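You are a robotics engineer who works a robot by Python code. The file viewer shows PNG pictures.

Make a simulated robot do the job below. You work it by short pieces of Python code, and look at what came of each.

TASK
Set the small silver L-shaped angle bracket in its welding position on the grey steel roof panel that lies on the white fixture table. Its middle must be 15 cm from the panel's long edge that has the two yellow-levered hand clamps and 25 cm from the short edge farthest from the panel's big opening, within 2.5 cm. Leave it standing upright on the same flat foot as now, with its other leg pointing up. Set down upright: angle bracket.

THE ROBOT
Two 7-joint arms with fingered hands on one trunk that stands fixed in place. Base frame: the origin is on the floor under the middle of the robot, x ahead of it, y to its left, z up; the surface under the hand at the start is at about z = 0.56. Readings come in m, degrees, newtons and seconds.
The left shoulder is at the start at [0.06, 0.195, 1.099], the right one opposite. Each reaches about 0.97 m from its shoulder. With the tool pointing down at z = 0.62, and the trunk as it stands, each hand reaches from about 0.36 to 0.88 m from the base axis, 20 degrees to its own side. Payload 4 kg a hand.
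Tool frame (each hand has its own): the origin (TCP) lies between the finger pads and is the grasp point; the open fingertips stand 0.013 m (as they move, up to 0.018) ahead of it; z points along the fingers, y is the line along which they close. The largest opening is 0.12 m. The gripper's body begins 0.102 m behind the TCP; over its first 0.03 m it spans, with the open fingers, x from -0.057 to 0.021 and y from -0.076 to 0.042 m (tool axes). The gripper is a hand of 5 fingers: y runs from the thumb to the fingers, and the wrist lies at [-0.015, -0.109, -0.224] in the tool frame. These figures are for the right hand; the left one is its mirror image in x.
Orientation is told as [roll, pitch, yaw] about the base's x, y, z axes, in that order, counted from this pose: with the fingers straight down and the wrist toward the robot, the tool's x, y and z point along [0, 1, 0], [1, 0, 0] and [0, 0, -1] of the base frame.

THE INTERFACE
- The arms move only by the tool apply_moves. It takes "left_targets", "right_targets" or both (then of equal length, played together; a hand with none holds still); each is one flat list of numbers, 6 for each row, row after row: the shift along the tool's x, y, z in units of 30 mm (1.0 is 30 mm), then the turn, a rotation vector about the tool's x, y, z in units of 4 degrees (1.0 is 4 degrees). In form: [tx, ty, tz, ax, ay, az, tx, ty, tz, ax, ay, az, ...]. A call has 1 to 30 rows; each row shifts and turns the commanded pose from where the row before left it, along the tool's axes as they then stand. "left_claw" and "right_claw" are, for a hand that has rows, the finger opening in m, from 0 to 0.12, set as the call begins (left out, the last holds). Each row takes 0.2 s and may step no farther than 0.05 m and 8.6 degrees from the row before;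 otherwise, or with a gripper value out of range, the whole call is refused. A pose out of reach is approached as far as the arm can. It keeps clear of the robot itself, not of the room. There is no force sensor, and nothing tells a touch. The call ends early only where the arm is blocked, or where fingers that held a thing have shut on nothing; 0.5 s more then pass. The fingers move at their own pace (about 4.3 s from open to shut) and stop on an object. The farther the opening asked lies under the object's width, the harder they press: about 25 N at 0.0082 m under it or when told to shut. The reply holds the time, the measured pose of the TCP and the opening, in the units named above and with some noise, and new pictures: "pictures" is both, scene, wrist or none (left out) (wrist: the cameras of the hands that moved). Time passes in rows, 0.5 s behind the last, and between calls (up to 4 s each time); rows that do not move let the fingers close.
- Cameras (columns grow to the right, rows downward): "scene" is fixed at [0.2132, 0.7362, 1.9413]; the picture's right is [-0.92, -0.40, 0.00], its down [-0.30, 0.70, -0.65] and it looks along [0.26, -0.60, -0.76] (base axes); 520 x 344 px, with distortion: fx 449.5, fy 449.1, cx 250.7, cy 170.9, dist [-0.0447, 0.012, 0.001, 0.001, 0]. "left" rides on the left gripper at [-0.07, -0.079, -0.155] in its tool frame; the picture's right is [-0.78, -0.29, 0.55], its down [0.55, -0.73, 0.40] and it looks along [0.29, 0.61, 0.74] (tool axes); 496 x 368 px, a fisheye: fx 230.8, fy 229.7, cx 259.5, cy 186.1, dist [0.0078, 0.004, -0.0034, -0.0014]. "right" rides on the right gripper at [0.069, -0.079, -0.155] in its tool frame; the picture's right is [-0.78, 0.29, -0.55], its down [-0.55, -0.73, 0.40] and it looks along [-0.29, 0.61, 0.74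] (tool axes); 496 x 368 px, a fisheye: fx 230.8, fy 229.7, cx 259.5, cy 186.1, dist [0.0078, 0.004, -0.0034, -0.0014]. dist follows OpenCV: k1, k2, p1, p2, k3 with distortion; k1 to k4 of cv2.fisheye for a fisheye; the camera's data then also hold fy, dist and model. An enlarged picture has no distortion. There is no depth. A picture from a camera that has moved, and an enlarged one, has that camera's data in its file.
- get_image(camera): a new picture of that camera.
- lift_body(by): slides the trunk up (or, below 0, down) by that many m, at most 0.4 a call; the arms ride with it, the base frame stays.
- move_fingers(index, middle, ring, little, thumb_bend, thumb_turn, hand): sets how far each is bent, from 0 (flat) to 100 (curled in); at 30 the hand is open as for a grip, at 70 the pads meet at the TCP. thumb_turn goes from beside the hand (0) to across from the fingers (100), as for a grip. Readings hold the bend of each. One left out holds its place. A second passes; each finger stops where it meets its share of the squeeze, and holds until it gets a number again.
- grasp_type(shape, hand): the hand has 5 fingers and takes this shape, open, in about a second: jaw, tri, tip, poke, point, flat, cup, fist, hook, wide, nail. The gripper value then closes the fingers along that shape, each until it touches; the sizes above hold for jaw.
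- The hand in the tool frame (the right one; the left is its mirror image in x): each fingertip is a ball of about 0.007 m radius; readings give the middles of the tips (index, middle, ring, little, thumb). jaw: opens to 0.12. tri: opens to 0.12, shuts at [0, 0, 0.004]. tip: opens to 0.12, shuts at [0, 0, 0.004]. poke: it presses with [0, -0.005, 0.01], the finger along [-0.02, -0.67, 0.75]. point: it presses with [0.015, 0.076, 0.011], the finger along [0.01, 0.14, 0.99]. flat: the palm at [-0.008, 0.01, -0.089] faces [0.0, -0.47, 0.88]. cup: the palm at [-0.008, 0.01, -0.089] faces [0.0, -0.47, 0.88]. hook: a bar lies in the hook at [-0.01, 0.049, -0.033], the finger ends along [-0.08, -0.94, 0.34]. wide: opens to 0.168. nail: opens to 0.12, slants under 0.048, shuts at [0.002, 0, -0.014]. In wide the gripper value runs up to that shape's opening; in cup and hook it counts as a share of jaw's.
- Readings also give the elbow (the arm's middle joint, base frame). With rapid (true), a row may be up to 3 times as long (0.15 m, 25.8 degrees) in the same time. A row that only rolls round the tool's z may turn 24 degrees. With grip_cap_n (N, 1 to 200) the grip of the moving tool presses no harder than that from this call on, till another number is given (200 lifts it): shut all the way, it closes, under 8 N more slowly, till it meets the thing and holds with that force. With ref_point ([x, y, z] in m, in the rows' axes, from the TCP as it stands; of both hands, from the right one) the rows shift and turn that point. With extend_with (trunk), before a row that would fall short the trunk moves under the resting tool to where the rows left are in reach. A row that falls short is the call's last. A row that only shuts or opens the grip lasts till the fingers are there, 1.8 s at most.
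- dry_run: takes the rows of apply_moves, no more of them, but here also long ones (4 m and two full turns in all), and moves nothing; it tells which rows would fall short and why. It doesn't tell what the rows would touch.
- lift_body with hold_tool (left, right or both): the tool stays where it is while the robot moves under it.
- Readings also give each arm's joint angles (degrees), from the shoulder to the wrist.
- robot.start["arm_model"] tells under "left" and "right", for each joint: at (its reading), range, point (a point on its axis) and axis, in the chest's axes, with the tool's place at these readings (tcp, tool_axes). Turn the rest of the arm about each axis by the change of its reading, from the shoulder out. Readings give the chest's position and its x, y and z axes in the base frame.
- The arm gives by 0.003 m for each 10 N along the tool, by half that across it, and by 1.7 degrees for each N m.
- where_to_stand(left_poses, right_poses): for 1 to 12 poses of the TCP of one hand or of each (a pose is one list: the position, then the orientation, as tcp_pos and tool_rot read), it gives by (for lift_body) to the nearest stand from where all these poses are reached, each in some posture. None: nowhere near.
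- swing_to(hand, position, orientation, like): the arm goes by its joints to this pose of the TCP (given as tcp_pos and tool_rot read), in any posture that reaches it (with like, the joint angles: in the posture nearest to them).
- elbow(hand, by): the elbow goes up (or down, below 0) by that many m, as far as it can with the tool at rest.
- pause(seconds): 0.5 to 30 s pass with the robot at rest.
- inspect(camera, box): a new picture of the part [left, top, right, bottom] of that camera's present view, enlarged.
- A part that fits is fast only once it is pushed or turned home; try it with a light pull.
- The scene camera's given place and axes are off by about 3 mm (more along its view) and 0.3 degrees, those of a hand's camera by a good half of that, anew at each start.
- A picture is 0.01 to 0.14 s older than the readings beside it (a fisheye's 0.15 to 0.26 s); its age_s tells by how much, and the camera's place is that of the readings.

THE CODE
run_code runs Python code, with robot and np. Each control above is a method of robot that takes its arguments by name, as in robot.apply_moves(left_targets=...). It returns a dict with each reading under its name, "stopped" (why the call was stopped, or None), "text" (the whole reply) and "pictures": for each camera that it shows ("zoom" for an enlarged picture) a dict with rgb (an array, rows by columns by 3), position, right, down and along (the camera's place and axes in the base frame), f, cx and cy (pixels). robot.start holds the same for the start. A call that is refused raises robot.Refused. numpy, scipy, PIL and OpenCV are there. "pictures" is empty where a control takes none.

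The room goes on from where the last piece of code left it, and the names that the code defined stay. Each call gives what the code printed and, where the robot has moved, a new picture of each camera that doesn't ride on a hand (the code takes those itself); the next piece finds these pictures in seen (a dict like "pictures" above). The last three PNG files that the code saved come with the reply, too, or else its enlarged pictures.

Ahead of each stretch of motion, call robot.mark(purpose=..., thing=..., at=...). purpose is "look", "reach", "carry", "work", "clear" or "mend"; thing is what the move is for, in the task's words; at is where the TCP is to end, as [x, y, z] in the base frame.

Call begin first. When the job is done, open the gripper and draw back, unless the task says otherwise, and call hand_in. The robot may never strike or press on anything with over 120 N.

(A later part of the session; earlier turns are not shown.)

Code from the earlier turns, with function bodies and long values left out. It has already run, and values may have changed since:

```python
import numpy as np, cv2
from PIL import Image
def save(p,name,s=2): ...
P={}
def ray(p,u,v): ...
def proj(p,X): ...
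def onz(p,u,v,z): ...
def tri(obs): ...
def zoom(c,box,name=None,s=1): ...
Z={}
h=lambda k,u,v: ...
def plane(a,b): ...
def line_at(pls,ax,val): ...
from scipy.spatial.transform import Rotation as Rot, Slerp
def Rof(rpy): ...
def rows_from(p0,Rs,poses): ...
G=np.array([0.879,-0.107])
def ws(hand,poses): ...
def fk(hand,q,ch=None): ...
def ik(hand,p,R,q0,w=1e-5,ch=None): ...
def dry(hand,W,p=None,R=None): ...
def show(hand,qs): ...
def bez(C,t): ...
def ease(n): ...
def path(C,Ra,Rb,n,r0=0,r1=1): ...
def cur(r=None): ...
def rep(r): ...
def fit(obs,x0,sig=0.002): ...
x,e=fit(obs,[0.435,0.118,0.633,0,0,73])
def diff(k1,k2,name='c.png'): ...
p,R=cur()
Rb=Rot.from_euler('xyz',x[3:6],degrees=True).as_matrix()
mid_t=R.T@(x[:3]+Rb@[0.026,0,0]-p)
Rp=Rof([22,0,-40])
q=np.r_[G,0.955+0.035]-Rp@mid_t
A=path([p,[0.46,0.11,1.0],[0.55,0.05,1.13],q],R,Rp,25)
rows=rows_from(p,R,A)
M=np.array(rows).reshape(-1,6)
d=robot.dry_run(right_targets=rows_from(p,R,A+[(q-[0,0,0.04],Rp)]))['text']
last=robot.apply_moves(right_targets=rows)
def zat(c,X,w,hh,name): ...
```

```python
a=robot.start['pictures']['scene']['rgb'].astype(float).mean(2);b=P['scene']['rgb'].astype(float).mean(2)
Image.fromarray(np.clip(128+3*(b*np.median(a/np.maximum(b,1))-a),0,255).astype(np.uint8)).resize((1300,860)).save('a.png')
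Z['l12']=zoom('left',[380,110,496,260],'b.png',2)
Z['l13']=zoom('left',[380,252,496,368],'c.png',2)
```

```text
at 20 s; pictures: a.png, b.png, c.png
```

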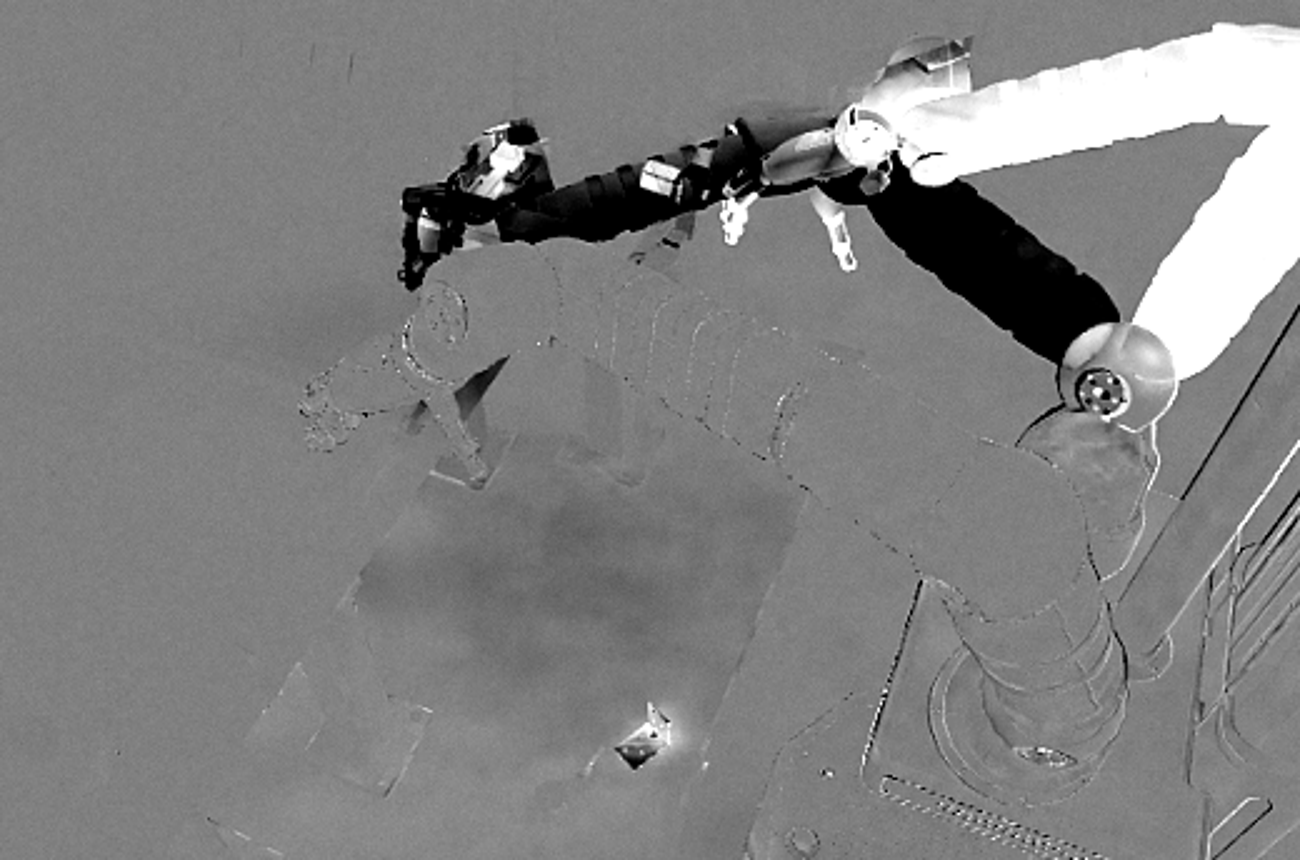

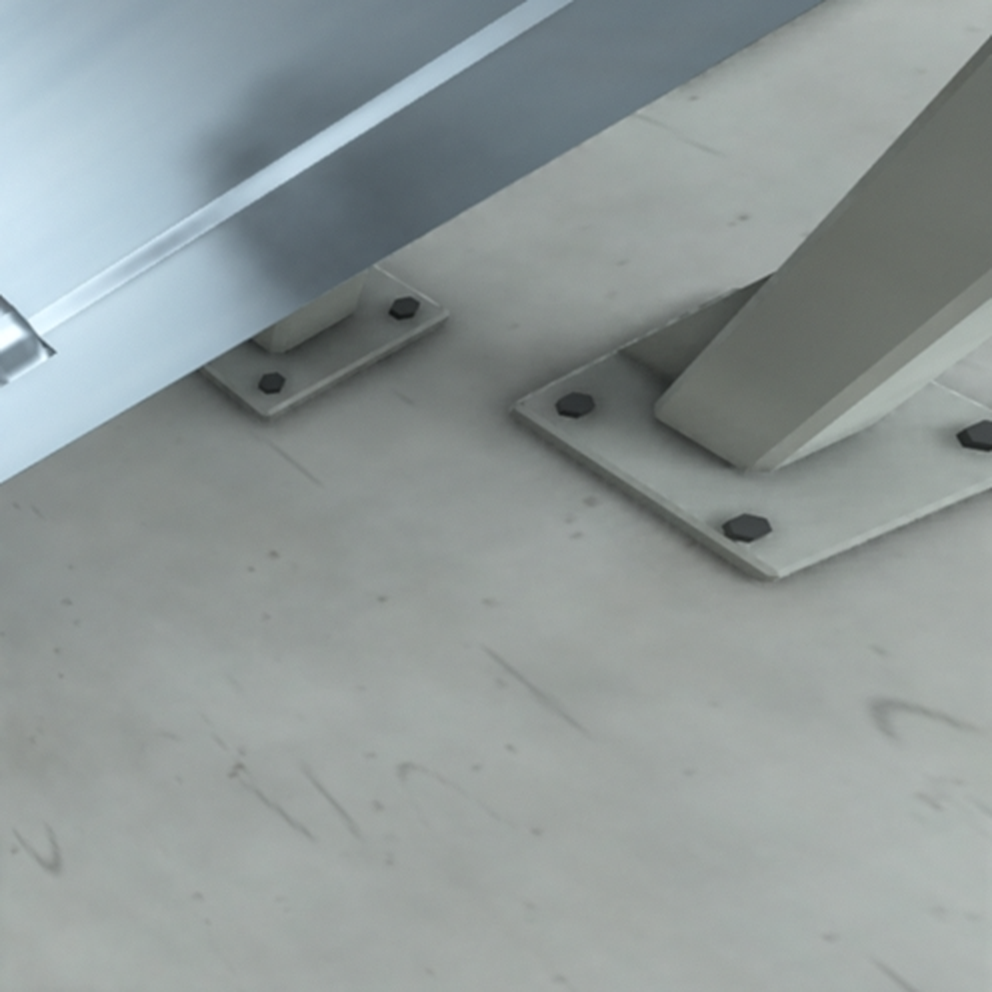

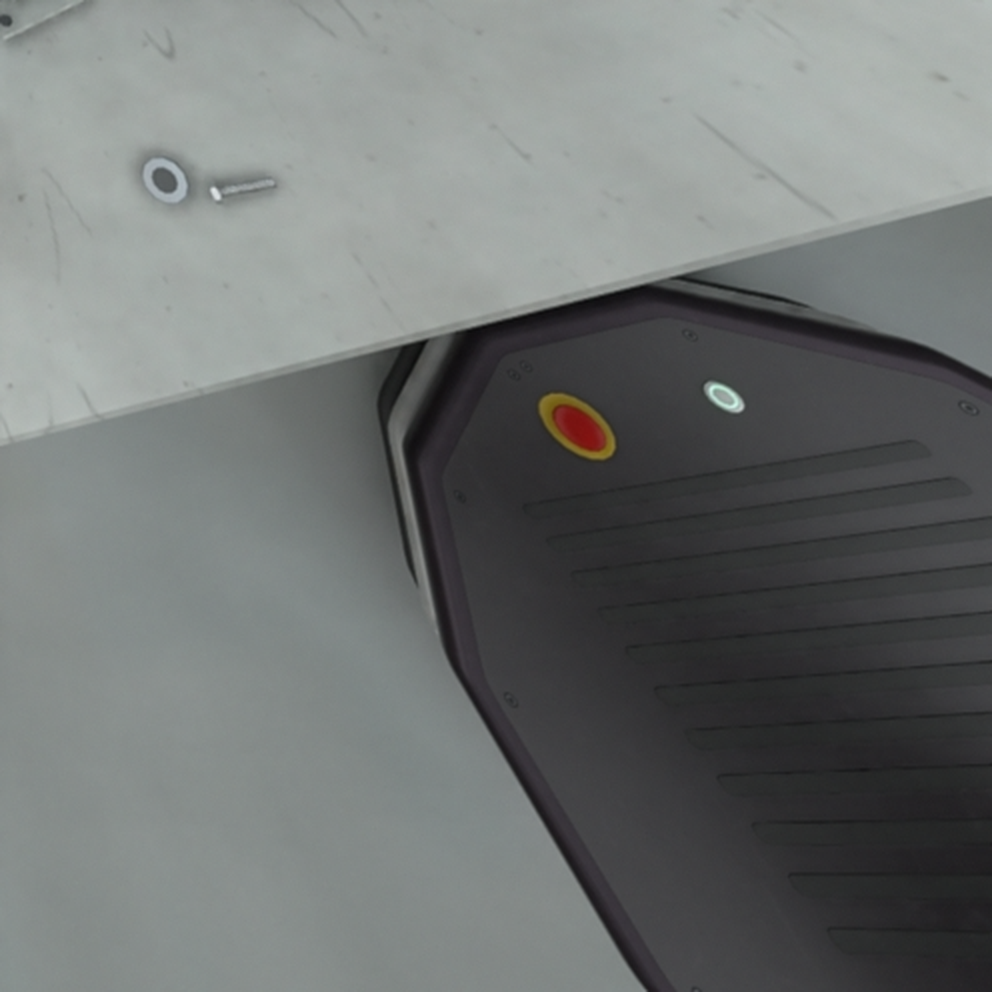

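```python
Z['s12']=zoom('scene',[228,268,288,318],'a.png',2)
Z['l14']=zoom('left',[440,80,496,330],'b.png',2)
Z['r12']=zoom('right',[200,268,460,368],'c.png',2)
```

```text
at 20 s; pictures: a.png, b.png, c.png
```

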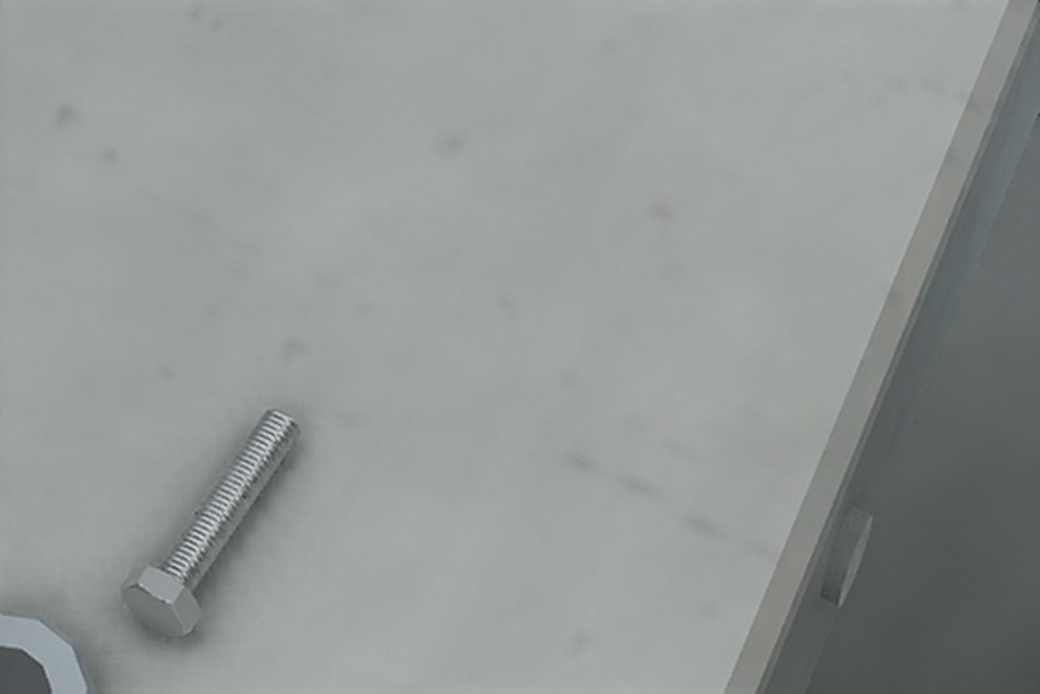

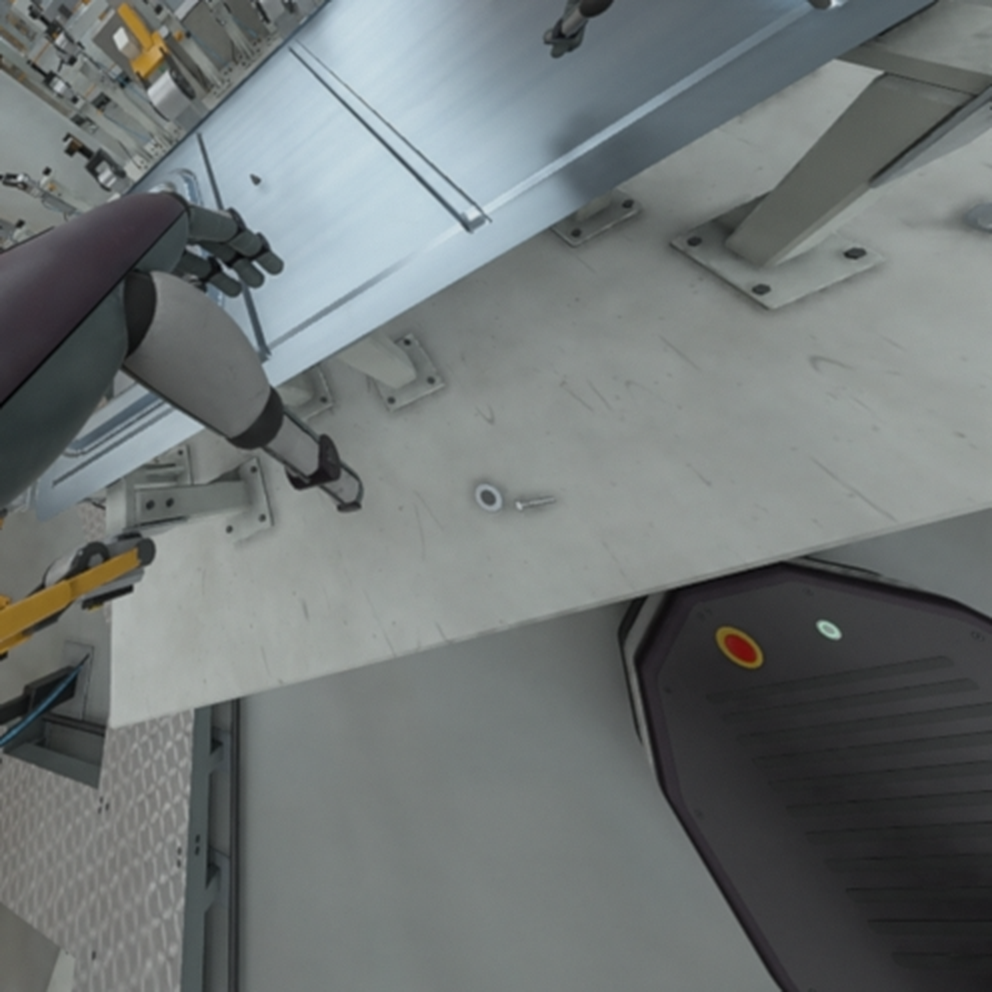

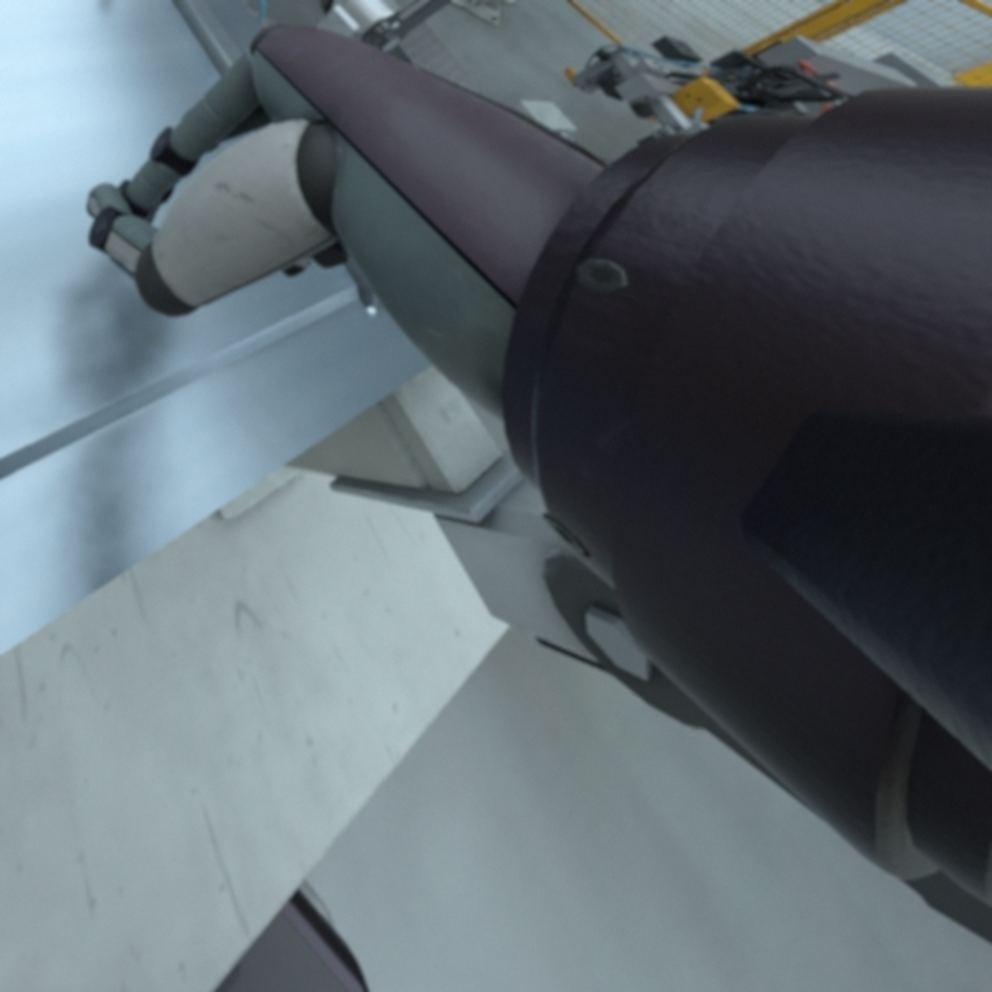

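```python
Z['s13']=zoom('scene',[220,170,400,344],'a.png',2)
Z['s14']=zoom('scene',[60,140,260,344],'b.png',2)
Z['r13']=zoom('right',[60,300,300,368],'c.png',2)
```

```text
at 20 s; pictures: a.png, b.png, c.png
```

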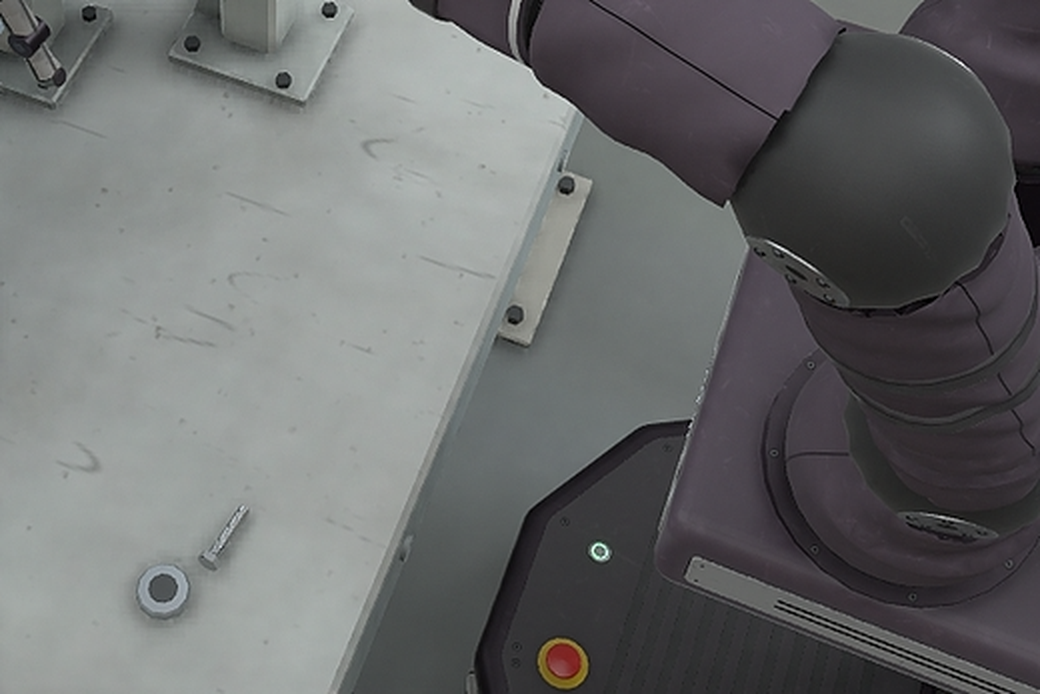

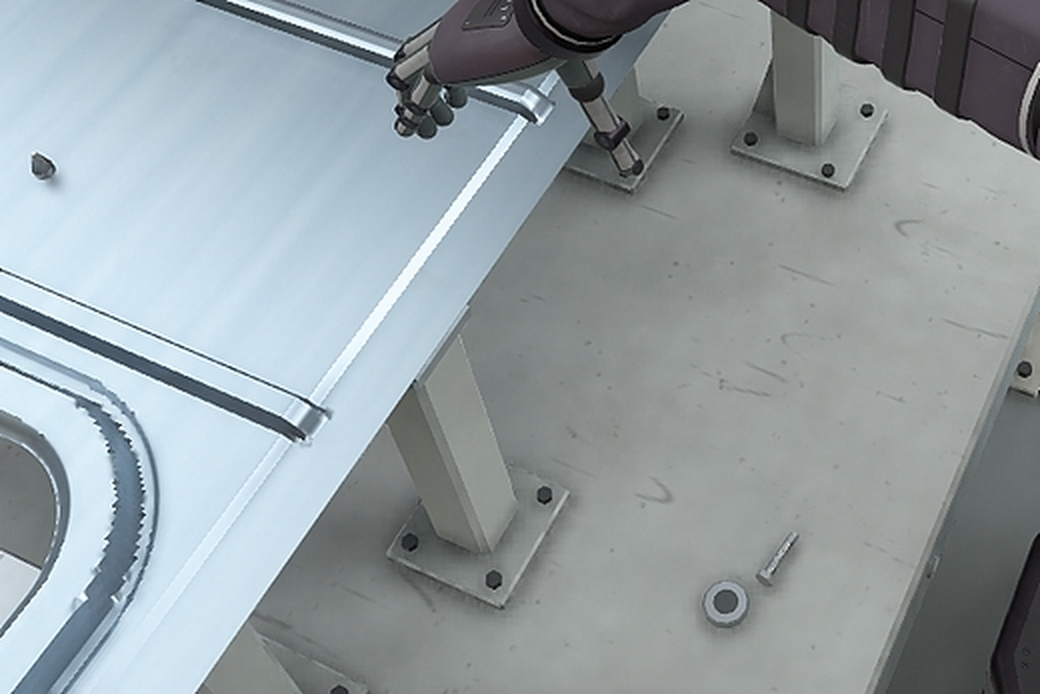

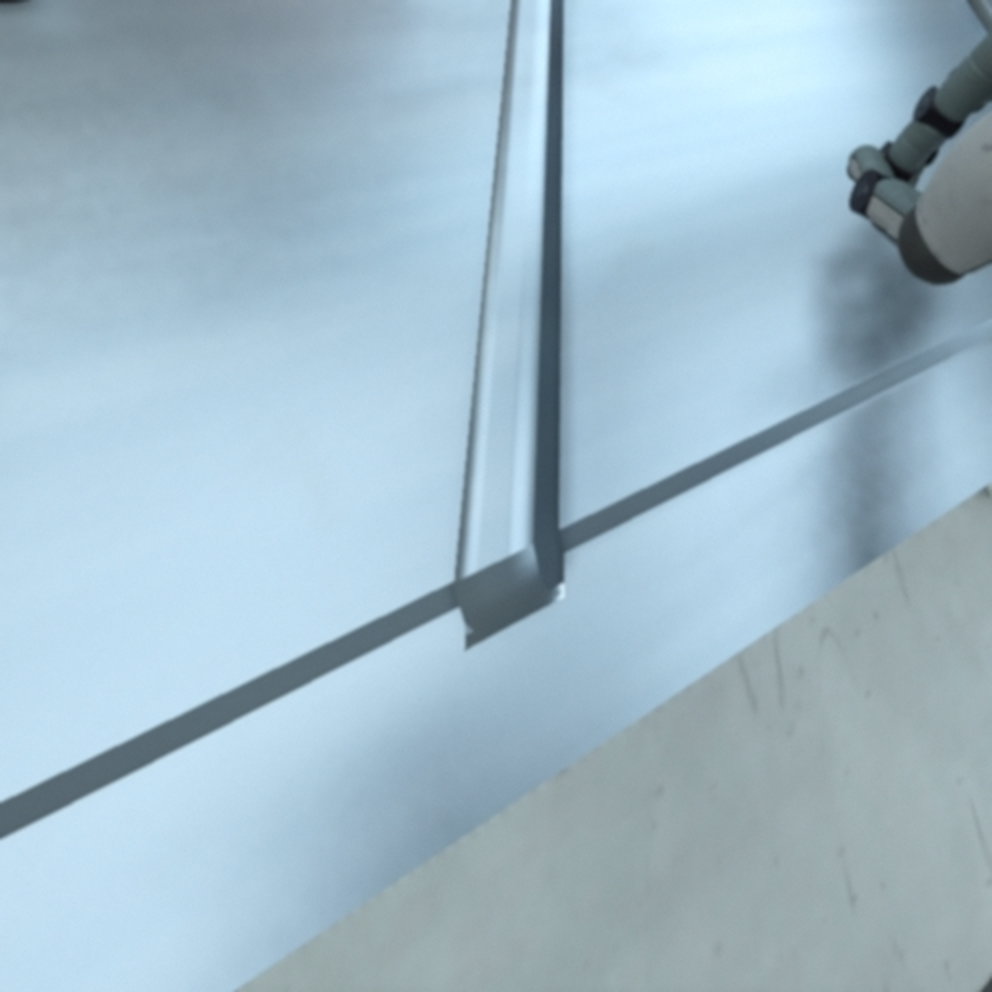

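```python
def go(A,claw=None,hand='right',**kw):
    p,R=np.array(last[hand+'_tcp_pos']),Rof(last[hand+'_tool_rot'])
    rows=rows_from(p,R,A)
    d=robot.dry_run(**{hand+'_targets':rows})['text']
    assert d.startswith('every'),d
    if claw is not None: kw[hand+'_claw']=claw
    return robot.apply_moves(**{hand+'_targets':rows},**kw)
p,R=cur();t=np.array([0.50,0.03,0.78])
robot.mark(purpose='mend',thing='angle bracket',at=t.tolist())
last=go(path([p,[0.6,0.0,1.10],[0.5,0.03,1.0],t],R,Rof([22,0,10]),17),claw=0.07);rep(last)
for c in ['left','right']:
    P[c]=robot.get_image(camera=c)['pictures'][c];save(P[c],c+'.png',2.5)
```

```text
t: 24.4
right_tcp_pos: [0.4983, 0.0323, 0.7784]
right_tool_rot: [21.8, 0.0, 9.9]
right_width: 0.0702
right_shape: tri
right_bend: [46.0, 47.0, 95.0, 96.0, 46.0, 100.0]
right_fingertips: [[0.0093, 0.0417, 0.0051], [-0.0084, 0.0421, 0.0046], [-0.024, -0.0104, -0.0658], [-0.0374, -0.0109, -0.0739], [0.0002, -0.0428, 0.0046]]
right_joint angles: [37.8, 67.9, 39.4, 132.0, -159.8, 44.8, 123.5]
right_elbow: [0.3409, -0.4061, 1.1324]
right joints allow a turn about the tool's z of: [90.0, -330.0]
trunk travel left (down, up): [-0.521, 0.069]
chest position: [0.0022, 0.0003, 1.0984]
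chest axes: [[1.0, 0.0, -0.002], [0.0, 1.0, -0.0001], [0.002, 0.0001, 1.0]] None
at 26 s; pictures: scene, left.png, right.png
```

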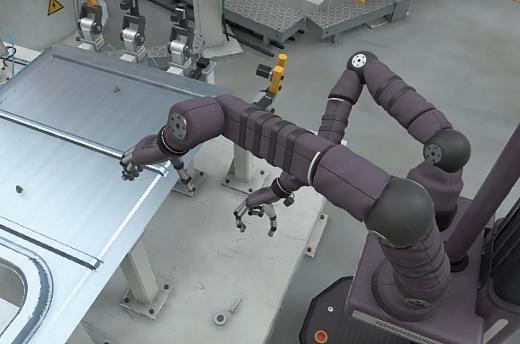

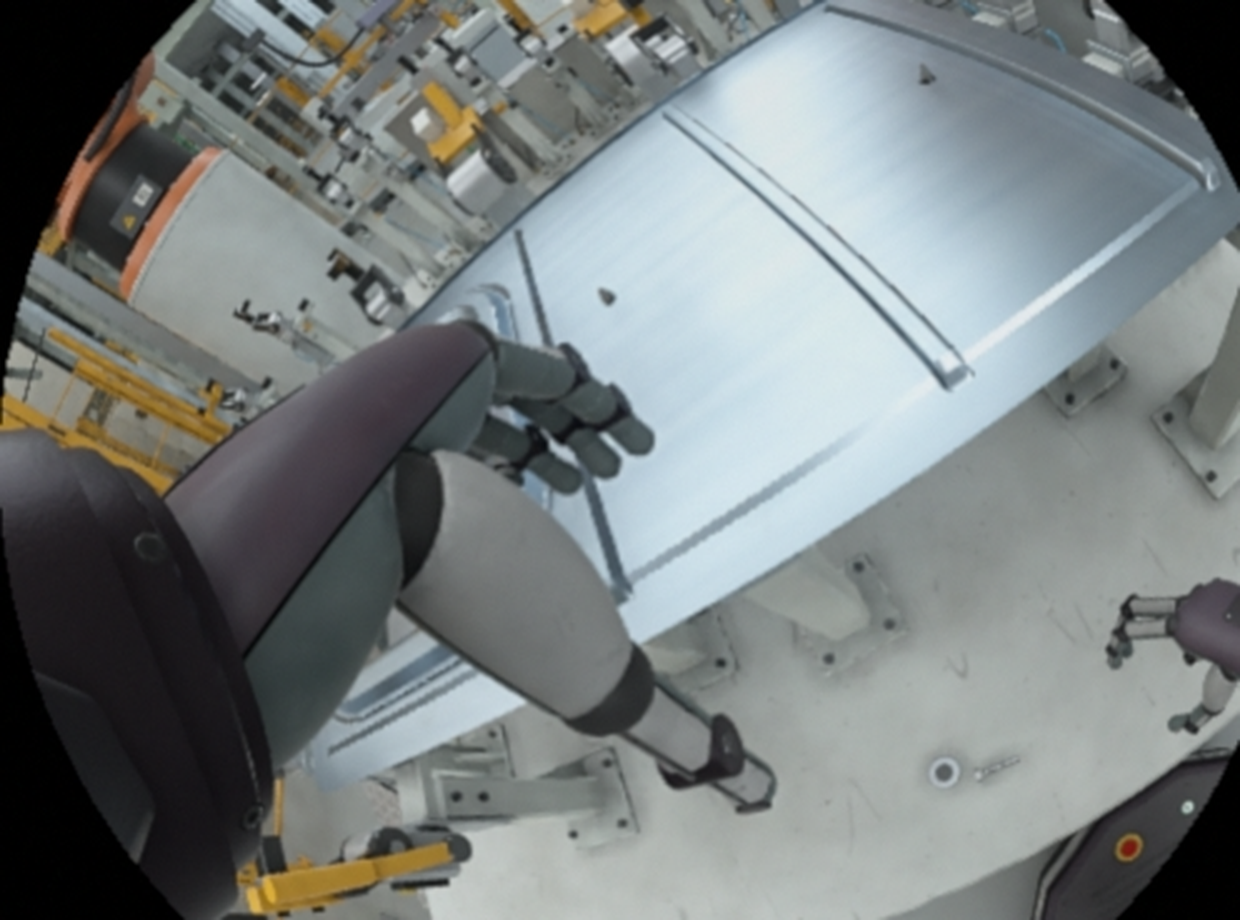

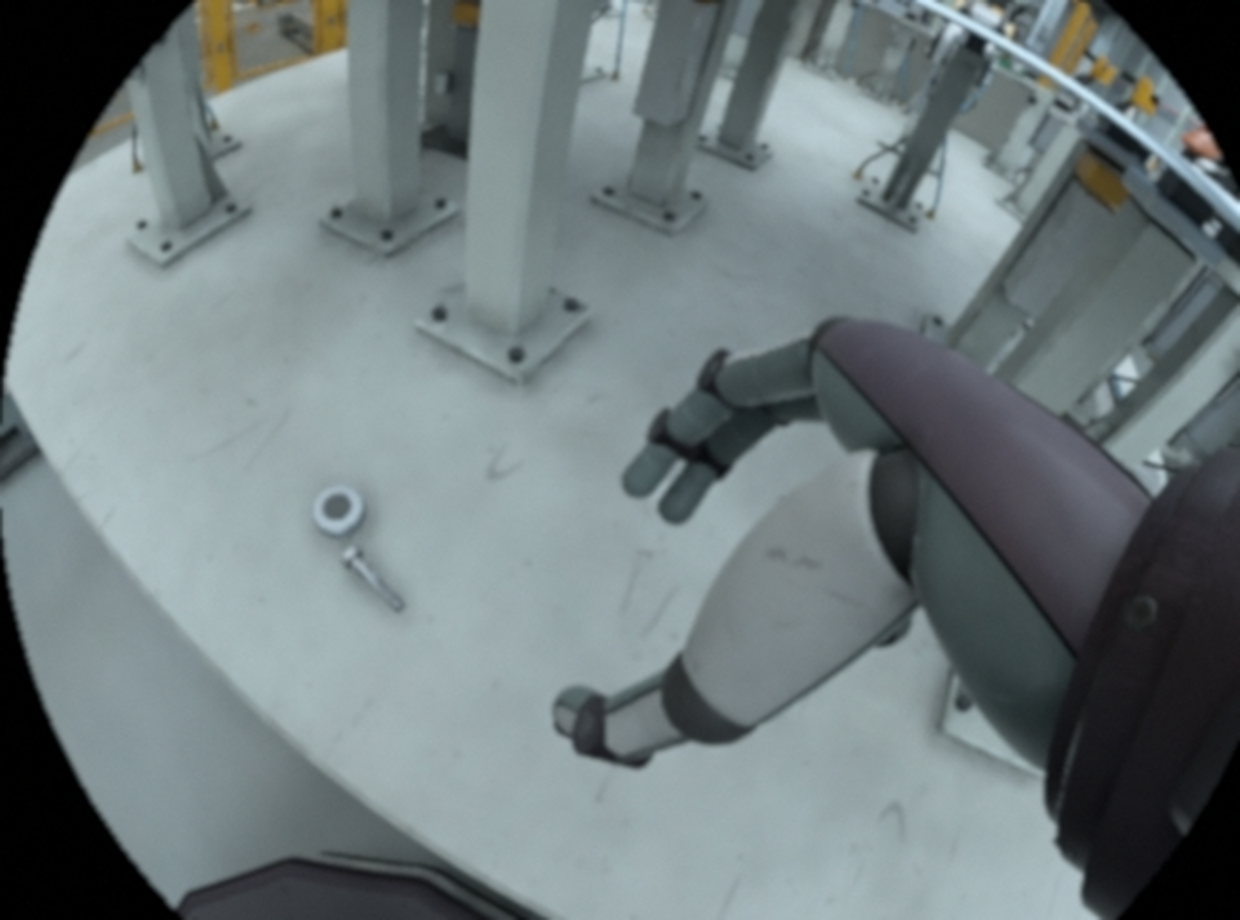

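```python
Z['r14']=zoom('right',[40,260,260,368],'a.png',2)
Z['r15']=zoom('right',[300,10,496,210],'b.png',2)
Z['r16']=zoom('right',[30,0,320,170],'c.png',2)
```

```text
at 33 s; pictures: a.png, b.png, c.png
```

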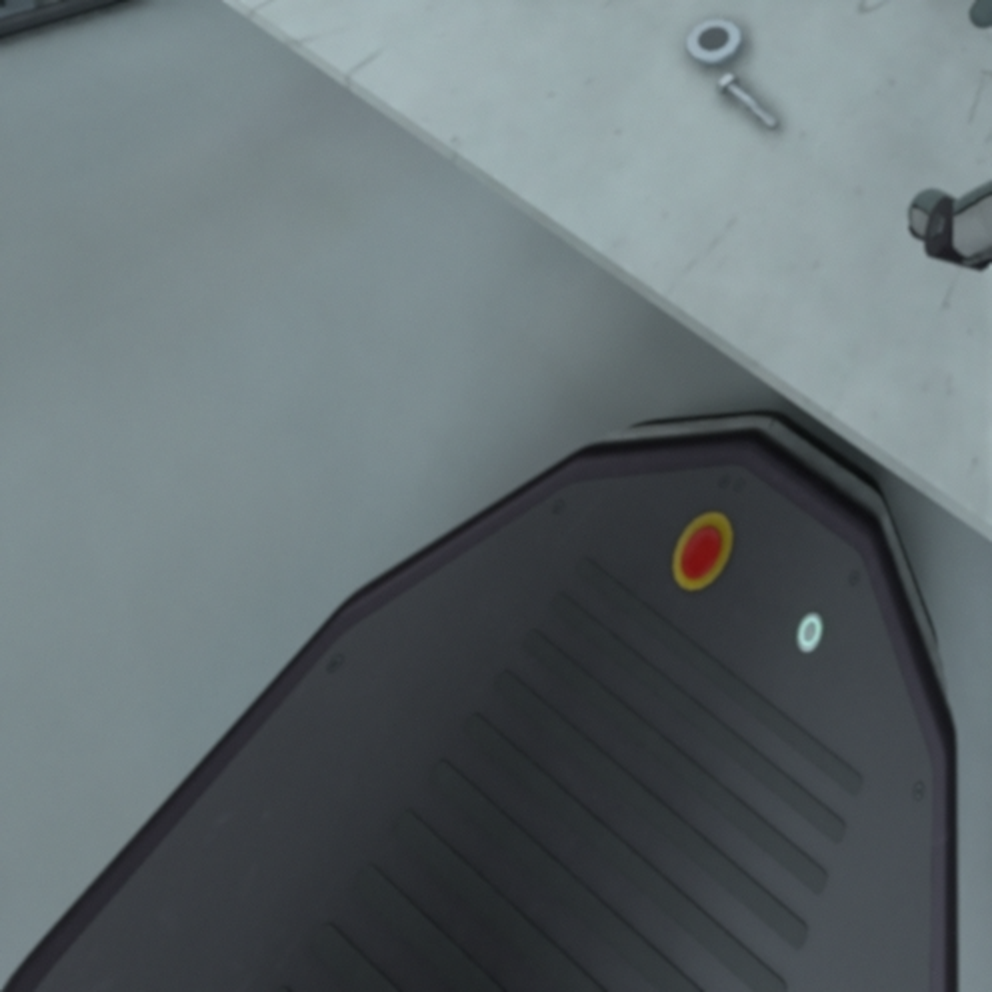

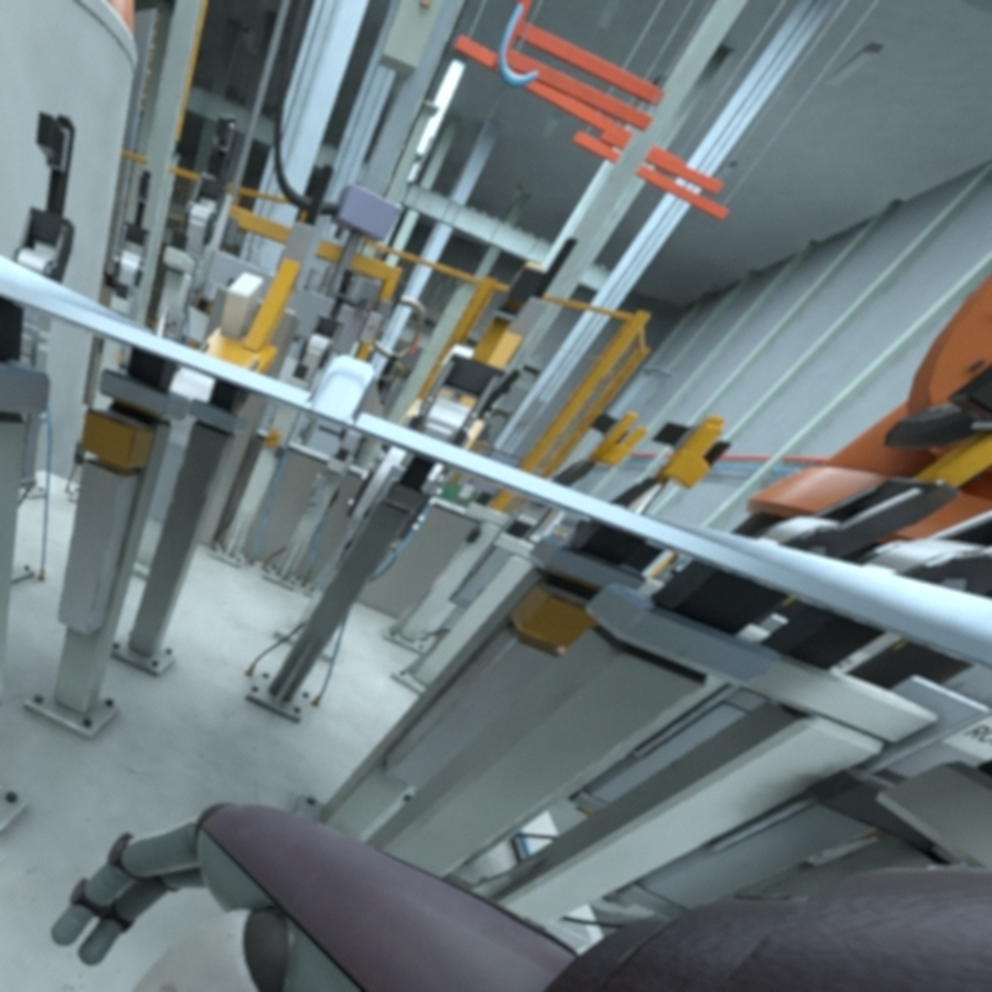

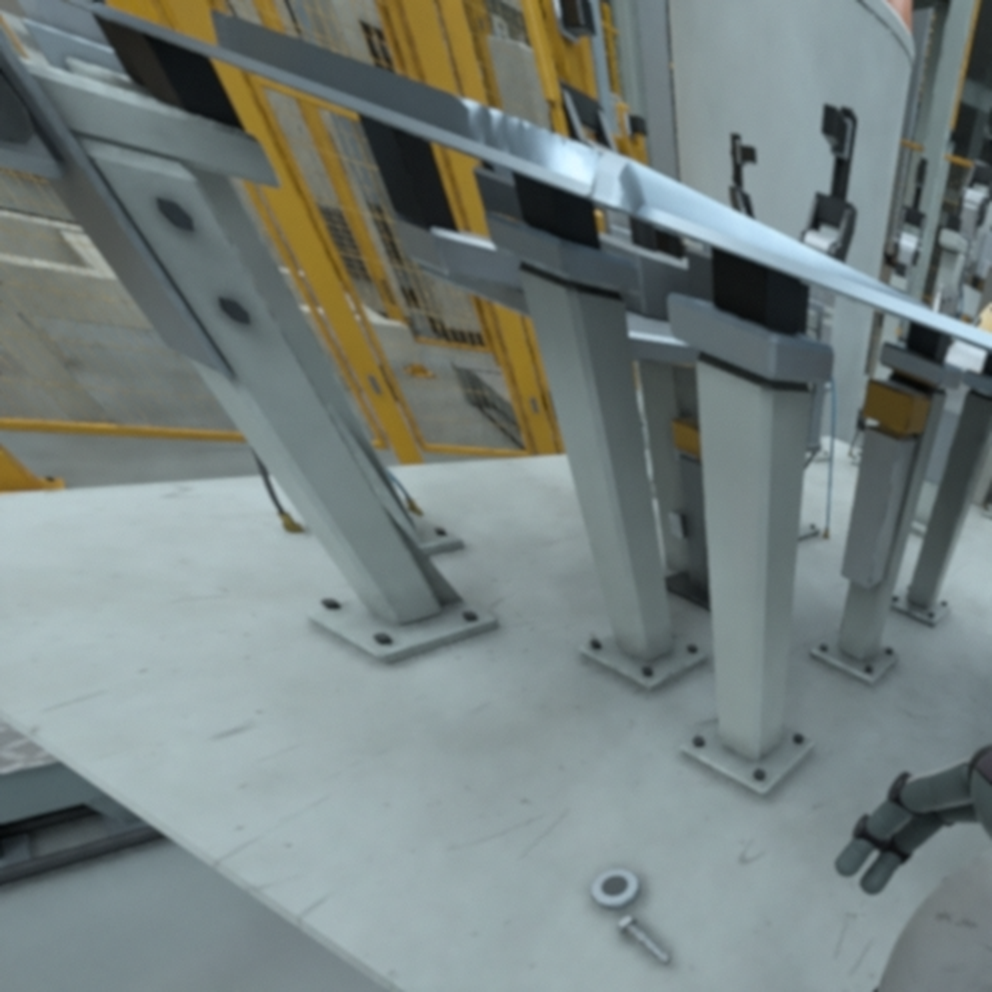

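```python
P2=robot.get_image(camera='scene')['pictures']['scene']
a=robot.start['pictures']['scene']['rgb'].astype(float).mean(2);b=P2['rgb'].astype(float).mean(2)
Image.fromarray(np.clip(128+3*(b*np.median(a/np.maximum(b,1))-a),0,255).astype(np.uint8)).resize((1300,860)).save('a.png')
Z['r17']=zoom('right',[260,280,440,368],'b.png',2)
Z['l17']=zoom('left',[436,150,496,368],'c.png',2)
```

```text
at 39 s; pictures: a.png, b.png, c.png
```

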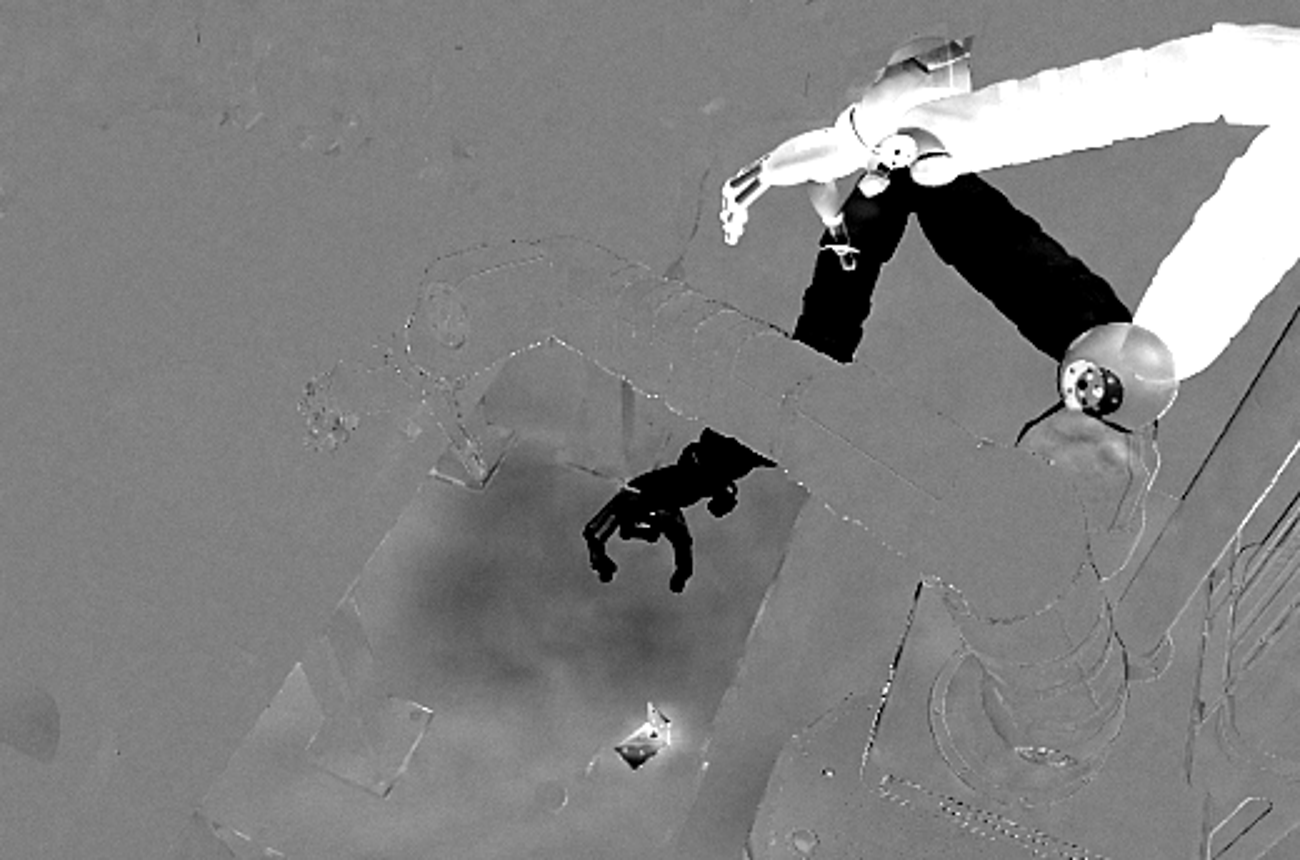

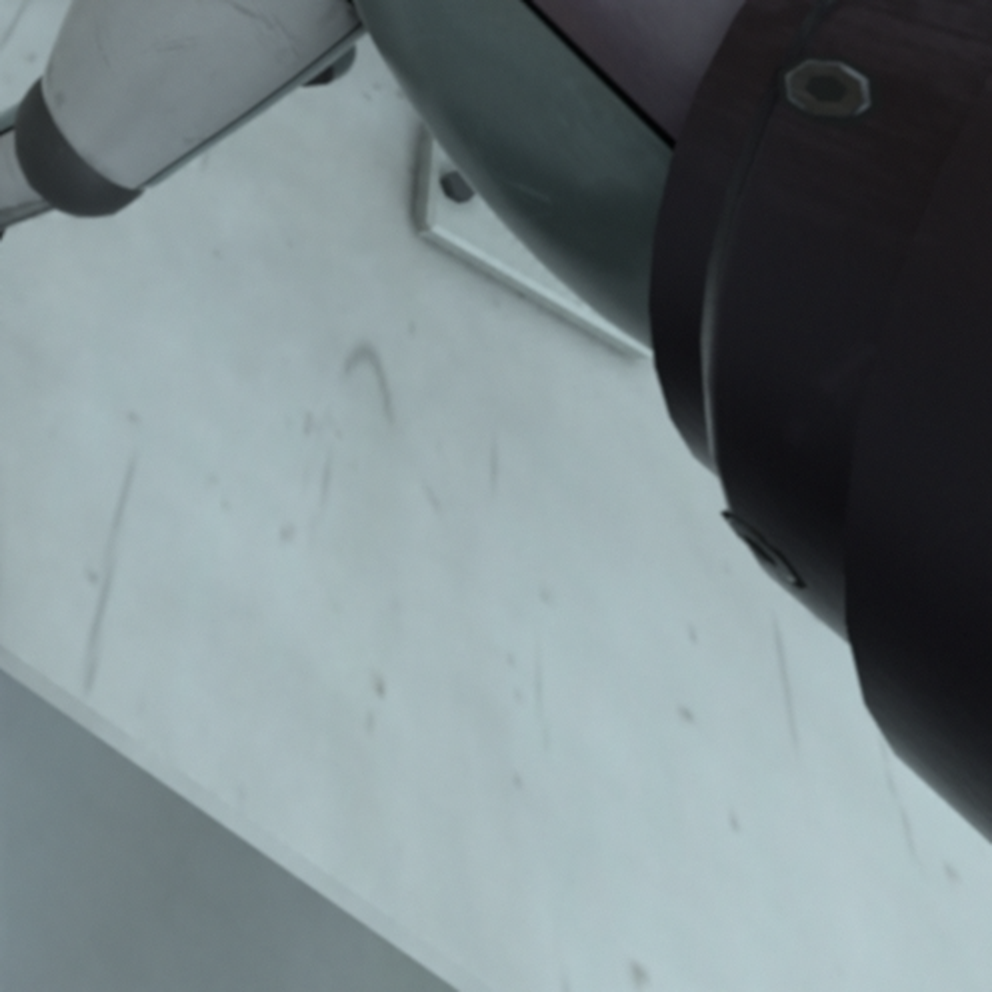

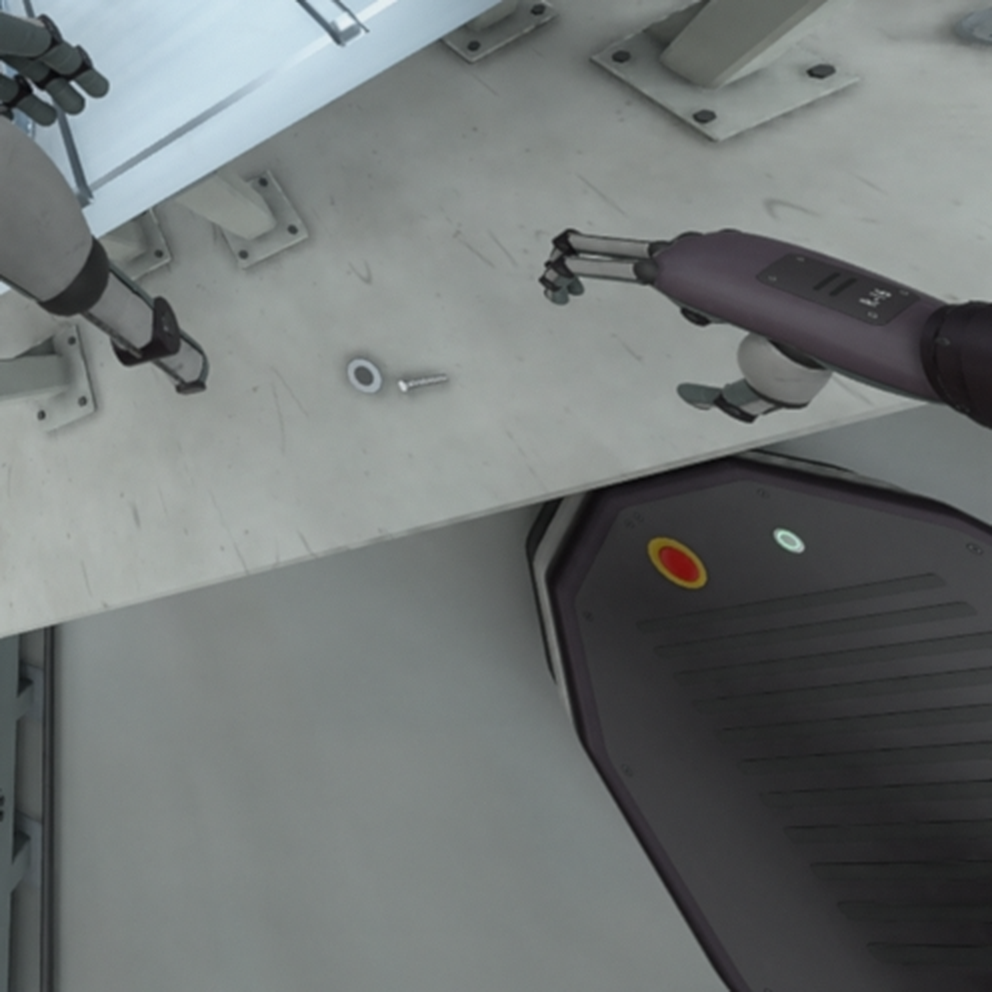

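```python
p,R=cur();t=np.array([0.55,-0.03,0.76])
robot.mark(purpose='look',thing='angle bracket',at=t.tolist())
last=go(path([p,t],R,Rof([8,0,-38]),9));rep(last)
for c in ['right']:
    P[c]=robot.get_image(camera=c)['pictures'][c];save(P[c],c+'.png',2.5)
Z['r18']=zoom('right',[110,0,380,200],'c.png',2)
```

```text
t: 42.4
right_tcp_pos: [0.5496, -0.0302, 0.7597]
right_tool_rot: [8.5, 0.0, -37.9]
right_width: 0.0702
right_shape: tri
right_bend: [46.0, 47.0, 95.0, 96.0, 46.0, 100.0]
right_fingertips: [[0.0093, 0.0417, 0.0051], [-0.0084, 0.0421, 0.0046], [-0.024, -0.0104, -0.0658], [-0.0374, -0.0109, -0.0739], [0.0002, -0.0428, 0.0046]]
right_joint angles: [24.5, 73.2, 41.6, 125.3, -132.1, 85.6, 147.7]
right_elbow: [0.386, -0.3299, 1.1257]
right joints allow a turn about the tool's z of: [40.0, -360.0]
trunk travel left (down, up): [-0.521, 0.069]
chest position: [0.0024, 0.0005, 1.099]
chest axes: [[1.0, 0.0, -0.0021], [0.0, 1.0, -0.0003], [0.0021, 0.0003, 1.0]] None
at 44 s; pictures: scene, right.png, c.png
```

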